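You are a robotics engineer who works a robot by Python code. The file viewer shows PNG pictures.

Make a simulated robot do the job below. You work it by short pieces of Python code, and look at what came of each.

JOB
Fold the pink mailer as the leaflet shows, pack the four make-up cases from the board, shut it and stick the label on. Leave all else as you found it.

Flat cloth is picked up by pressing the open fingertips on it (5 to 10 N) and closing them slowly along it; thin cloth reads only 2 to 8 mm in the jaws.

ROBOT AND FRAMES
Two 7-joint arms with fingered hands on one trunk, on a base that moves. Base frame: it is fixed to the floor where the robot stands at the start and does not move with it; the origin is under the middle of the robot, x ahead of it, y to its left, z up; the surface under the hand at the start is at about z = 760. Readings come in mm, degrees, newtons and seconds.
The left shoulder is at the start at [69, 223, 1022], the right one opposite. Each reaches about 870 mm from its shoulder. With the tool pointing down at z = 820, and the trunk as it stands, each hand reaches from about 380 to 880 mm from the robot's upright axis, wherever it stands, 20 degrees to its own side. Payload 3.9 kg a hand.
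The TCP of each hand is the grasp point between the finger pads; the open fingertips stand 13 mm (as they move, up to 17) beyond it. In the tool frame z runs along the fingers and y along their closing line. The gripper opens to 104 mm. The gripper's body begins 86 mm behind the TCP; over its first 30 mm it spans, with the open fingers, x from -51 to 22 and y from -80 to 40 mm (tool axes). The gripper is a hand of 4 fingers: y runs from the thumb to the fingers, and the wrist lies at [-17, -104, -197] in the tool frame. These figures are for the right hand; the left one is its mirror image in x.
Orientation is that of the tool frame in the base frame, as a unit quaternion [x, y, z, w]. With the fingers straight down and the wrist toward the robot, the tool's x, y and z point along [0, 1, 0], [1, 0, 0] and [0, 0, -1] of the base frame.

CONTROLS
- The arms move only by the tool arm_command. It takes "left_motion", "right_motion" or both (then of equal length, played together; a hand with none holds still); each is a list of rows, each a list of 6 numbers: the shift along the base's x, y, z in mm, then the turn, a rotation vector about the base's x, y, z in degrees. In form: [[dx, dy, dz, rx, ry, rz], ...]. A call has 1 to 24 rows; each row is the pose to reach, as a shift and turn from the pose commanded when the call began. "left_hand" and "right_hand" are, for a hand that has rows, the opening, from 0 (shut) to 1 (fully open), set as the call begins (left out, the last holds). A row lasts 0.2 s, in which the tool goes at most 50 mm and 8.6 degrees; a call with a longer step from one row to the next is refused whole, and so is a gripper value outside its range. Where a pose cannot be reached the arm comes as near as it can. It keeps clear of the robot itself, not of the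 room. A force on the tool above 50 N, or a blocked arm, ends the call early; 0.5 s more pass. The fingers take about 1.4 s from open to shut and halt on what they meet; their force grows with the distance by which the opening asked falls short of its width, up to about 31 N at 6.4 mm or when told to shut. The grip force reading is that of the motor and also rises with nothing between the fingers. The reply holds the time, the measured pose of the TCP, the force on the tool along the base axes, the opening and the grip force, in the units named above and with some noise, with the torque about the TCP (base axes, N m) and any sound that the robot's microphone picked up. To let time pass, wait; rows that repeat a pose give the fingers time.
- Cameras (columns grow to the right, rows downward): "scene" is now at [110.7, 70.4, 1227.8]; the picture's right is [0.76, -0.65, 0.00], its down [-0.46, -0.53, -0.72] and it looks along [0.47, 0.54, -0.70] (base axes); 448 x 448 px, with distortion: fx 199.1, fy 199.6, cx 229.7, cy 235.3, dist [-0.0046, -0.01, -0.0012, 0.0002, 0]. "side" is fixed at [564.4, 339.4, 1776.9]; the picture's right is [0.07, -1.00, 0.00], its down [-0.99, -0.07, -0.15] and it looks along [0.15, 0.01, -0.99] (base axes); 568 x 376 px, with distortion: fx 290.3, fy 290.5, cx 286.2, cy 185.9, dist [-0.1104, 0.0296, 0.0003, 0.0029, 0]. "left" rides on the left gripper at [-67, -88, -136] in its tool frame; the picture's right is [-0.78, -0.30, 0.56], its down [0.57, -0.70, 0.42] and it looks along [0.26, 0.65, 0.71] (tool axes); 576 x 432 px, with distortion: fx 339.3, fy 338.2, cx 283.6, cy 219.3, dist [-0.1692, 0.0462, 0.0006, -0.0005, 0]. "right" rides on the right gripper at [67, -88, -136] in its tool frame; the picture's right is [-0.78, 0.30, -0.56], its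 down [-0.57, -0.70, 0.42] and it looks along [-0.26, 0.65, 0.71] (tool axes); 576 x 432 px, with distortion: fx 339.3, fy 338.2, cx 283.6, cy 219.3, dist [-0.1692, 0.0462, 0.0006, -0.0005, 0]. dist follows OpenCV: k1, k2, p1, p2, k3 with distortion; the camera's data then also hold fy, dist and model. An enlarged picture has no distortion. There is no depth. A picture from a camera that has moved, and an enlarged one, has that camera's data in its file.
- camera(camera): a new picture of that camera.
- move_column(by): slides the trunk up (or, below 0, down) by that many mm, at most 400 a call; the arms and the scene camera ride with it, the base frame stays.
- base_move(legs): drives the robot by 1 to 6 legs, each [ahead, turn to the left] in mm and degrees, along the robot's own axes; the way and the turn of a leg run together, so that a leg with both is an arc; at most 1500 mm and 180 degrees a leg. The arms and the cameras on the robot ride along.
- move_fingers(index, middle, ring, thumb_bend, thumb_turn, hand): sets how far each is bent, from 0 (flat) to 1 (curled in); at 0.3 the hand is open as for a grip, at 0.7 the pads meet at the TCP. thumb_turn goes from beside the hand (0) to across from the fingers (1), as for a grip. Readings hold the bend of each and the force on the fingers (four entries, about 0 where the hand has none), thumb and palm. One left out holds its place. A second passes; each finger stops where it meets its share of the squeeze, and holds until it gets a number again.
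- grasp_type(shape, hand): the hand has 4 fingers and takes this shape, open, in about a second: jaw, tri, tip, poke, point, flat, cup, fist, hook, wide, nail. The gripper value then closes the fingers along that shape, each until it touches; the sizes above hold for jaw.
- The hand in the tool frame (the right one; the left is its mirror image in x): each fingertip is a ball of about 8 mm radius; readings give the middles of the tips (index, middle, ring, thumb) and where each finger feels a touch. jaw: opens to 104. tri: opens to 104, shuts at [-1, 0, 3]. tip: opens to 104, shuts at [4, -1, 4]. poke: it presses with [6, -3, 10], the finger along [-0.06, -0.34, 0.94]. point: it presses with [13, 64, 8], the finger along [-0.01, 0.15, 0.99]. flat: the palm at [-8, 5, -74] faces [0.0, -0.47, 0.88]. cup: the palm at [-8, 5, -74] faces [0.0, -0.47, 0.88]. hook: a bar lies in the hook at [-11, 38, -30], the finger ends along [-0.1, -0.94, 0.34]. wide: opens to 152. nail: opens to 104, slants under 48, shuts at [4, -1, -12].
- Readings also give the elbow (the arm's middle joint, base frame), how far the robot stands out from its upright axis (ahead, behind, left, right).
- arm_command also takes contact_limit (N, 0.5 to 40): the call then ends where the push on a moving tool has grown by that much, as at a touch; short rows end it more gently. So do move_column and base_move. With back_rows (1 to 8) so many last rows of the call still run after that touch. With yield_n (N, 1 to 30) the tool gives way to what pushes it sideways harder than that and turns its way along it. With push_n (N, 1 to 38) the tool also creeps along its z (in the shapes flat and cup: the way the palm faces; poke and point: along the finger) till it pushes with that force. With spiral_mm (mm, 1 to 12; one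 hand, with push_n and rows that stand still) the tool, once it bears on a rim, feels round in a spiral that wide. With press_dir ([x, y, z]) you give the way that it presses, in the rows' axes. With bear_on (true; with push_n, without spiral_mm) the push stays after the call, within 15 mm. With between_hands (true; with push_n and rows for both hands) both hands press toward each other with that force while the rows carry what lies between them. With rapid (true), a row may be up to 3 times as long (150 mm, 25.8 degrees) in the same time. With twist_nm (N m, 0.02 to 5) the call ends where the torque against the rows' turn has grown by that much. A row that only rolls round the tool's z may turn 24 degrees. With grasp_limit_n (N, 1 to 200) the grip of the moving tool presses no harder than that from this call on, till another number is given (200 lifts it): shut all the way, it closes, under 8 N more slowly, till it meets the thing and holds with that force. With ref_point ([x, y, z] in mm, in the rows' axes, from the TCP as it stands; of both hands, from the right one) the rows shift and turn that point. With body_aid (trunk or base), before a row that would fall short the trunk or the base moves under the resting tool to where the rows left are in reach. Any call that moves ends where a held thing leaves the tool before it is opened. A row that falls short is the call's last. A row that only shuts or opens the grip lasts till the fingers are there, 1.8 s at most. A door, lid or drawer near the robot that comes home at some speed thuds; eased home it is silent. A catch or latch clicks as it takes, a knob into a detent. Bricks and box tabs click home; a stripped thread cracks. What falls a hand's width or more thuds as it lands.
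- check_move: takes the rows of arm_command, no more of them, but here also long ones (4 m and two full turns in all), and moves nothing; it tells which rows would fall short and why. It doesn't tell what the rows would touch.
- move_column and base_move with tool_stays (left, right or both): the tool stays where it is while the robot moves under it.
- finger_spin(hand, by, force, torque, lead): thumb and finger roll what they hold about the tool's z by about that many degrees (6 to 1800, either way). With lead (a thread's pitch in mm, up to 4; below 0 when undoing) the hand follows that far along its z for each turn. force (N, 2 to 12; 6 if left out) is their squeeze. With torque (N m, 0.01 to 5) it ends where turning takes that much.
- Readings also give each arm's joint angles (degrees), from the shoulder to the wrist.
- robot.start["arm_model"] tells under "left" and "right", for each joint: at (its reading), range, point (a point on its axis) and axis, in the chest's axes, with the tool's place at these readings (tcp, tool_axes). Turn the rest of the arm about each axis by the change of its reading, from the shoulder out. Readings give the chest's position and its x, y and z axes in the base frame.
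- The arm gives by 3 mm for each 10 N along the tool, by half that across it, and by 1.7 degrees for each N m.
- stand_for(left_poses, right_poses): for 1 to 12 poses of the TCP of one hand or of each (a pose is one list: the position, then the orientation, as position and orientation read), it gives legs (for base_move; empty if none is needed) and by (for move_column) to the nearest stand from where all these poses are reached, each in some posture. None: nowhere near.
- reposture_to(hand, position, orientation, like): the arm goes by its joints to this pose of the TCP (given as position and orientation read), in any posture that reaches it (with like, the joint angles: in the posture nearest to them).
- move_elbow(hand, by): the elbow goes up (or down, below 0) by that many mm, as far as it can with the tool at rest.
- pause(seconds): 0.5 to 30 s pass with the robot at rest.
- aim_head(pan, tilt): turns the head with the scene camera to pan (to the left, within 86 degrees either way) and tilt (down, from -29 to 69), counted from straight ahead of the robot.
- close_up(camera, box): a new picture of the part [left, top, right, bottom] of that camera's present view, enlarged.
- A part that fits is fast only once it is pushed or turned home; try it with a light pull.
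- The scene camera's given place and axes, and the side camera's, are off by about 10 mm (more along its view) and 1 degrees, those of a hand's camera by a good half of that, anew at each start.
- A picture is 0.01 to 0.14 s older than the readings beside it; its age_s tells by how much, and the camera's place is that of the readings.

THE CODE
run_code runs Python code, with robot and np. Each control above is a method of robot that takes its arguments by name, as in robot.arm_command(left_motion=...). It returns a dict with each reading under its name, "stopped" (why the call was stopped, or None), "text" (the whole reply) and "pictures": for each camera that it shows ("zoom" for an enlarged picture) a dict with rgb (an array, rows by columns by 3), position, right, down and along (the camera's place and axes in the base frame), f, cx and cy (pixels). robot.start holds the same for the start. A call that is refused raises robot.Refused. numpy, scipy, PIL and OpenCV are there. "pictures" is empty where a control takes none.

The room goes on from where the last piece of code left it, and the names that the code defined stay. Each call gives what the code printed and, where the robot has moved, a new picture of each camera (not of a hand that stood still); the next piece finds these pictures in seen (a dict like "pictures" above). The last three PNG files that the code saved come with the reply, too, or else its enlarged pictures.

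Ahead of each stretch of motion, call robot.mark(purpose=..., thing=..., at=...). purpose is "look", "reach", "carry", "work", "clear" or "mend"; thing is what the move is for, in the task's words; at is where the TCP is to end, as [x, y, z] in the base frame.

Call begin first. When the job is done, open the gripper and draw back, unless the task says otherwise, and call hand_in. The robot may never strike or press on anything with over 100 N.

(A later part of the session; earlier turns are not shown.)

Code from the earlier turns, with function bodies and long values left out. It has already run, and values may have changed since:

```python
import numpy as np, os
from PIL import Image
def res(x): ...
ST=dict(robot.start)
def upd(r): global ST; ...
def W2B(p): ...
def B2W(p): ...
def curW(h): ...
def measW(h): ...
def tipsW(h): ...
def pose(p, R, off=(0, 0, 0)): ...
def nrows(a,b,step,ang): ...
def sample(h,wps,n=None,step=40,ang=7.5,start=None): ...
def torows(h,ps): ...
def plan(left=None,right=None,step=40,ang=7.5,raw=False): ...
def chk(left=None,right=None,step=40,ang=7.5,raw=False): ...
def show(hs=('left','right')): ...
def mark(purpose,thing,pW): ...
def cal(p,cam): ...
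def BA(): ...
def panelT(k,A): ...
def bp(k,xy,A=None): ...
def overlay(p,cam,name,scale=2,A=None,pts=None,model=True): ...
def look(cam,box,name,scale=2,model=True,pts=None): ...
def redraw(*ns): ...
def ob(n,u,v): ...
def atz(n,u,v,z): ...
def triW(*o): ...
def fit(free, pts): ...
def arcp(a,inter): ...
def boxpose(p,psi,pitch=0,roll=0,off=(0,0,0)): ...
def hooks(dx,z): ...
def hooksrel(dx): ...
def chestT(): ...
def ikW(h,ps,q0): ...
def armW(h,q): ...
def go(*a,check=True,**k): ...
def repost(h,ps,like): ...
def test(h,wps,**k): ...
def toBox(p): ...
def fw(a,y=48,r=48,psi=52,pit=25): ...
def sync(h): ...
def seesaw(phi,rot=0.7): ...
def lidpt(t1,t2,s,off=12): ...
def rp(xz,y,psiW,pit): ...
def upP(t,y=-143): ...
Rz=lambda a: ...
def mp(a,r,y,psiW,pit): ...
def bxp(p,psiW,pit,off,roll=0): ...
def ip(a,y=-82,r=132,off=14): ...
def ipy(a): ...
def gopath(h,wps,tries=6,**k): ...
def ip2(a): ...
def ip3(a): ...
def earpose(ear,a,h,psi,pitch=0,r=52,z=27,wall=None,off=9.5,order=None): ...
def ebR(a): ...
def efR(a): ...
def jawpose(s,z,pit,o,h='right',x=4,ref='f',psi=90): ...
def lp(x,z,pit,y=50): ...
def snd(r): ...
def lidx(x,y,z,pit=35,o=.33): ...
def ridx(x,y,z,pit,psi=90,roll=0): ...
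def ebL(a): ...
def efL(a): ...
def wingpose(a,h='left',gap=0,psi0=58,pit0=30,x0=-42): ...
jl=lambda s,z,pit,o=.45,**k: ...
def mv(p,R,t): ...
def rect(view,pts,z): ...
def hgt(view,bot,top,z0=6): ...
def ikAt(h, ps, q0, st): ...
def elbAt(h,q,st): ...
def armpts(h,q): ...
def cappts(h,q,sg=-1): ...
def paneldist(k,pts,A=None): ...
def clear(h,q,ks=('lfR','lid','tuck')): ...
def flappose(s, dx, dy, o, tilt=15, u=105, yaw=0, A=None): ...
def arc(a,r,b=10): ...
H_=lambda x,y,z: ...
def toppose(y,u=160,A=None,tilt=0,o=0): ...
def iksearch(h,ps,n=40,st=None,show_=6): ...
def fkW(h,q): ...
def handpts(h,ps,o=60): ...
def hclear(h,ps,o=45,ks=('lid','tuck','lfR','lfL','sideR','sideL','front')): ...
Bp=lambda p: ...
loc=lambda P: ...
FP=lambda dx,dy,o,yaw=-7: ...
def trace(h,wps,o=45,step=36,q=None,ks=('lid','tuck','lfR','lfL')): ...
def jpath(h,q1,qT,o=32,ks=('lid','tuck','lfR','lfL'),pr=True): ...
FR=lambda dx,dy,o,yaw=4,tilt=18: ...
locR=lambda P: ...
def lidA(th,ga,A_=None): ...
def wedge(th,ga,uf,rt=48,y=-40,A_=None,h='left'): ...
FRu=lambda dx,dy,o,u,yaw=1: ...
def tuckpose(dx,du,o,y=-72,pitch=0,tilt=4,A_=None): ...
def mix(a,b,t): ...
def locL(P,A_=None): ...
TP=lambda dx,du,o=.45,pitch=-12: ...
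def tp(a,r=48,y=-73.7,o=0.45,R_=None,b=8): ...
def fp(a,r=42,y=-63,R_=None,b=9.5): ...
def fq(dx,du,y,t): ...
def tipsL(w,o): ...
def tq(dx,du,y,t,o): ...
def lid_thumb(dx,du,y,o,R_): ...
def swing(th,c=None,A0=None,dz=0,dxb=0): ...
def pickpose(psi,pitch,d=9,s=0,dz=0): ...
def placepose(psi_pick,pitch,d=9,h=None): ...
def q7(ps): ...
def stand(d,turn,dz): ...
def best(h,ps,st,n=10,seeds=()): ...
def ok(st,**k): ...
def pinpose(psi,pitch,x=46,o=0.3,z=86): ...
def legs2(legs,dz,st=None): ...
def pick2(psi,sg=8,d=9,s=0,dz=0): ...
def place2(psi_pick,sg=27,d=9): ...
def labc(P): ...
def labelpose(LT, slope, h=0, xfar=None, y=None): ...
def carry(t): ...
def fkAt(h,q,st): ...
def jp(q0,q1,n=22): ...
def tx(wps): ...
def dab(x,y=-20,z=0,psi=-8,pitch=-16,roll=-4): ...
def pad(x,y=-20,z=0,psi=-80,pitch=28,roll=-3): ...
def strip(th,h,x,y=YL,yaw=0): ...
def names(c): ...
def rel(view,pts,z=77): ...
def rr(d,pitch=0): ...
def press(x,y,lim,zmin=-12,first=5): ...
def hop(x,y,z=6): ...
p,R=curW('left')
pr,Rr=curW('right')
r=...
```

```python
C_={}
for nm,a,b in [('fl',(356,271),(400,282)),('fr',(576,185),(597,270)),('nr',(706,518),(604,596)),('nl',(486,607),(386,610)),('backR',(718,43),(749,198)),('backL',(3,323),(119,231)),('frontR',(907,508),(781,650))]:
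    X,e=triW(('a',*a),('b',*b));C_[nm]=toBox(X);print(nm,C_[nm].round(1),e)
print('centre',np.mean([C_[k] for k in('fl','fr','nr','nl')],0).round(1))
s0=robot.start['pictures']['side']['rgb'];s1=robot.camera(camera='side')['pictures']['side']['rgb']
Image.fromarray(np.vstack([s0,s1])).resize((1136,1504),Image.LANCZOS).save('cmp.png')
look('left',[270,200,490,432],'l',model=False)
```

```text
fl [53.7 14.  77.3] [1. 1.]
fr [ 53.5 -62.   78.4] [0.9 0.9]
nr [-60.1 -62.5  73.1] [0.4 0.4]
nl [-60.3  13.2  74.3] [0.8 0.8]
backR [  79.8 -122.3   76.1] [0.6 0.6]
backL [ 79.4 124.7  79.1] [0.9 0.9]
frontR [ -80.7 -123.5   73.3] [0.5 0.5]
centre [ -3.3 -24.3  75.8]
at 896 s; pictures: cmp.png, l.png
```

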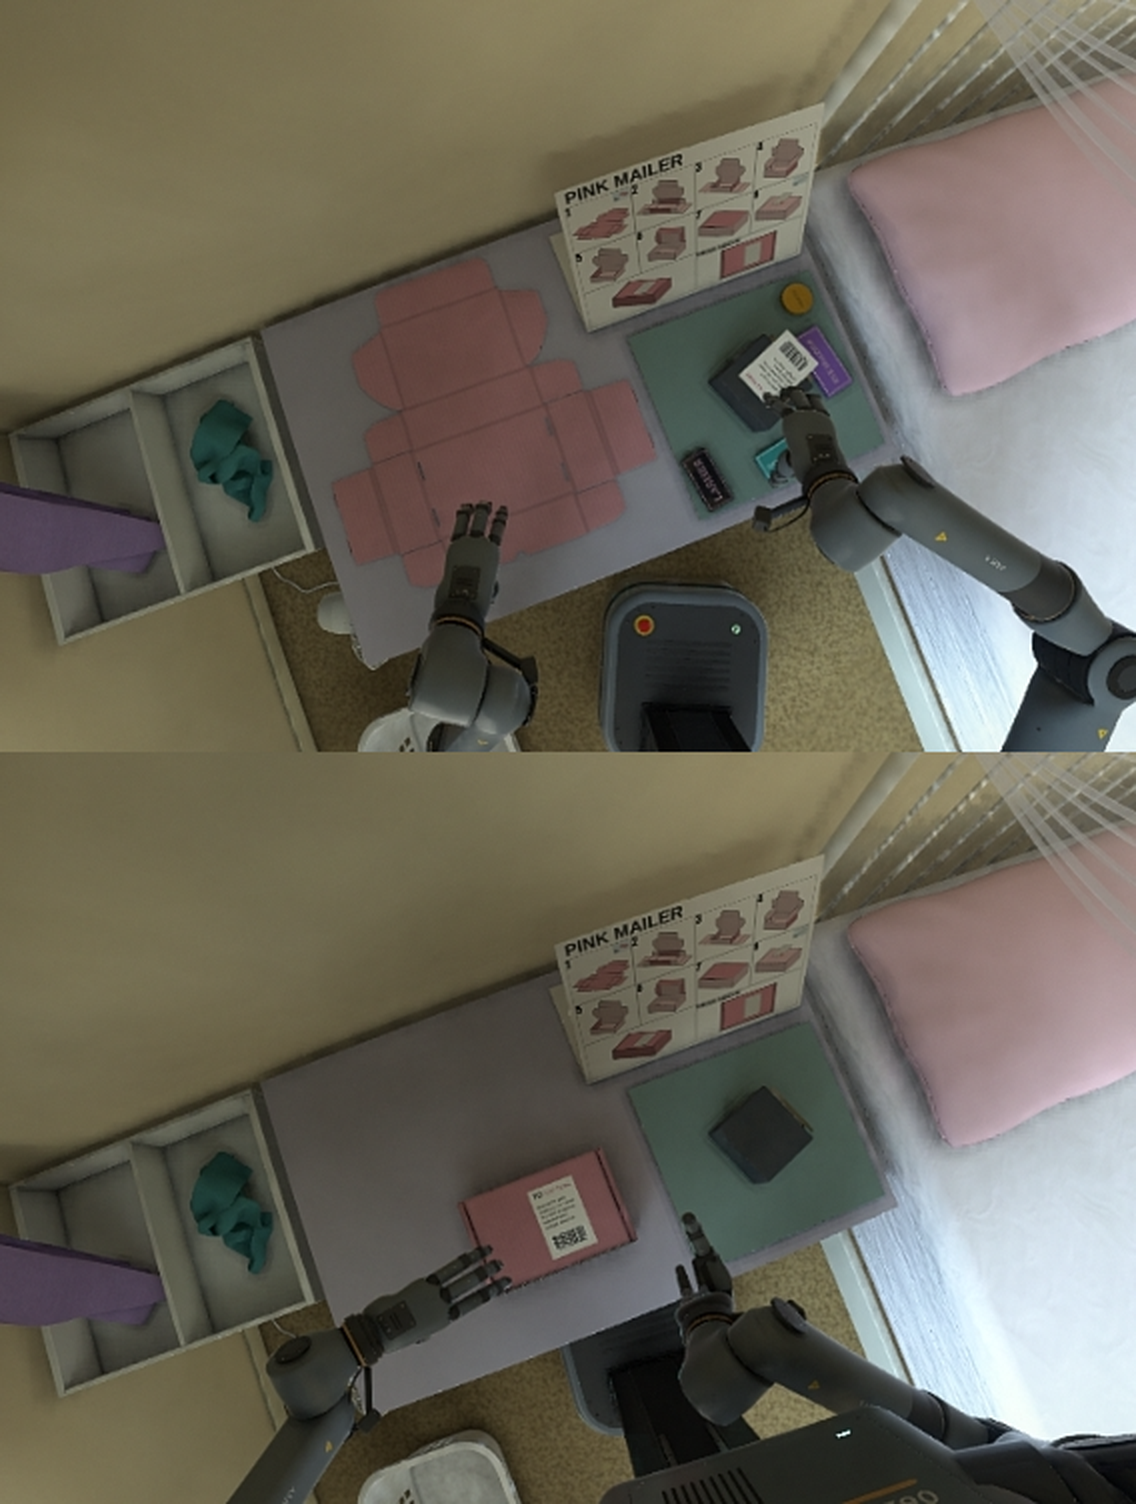

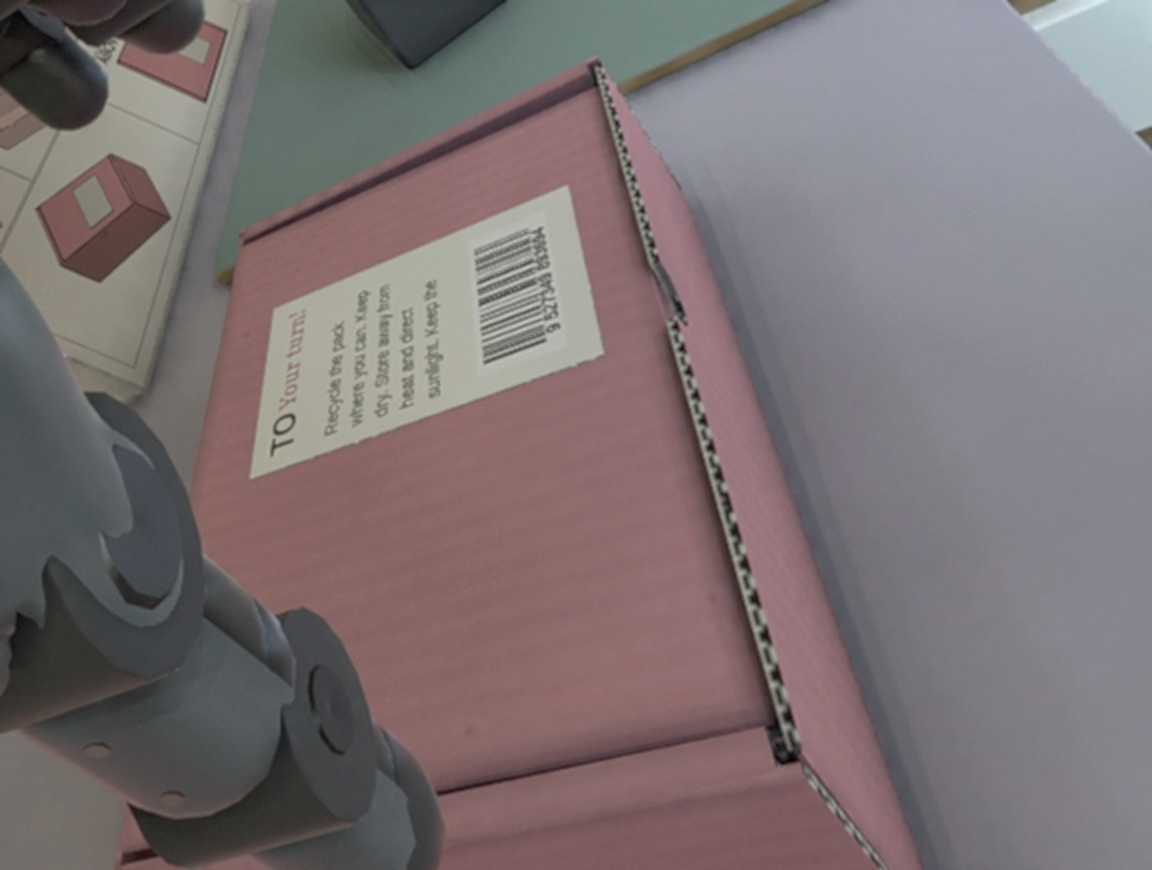

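Request:
hand_in()

```text
Handed in.
```

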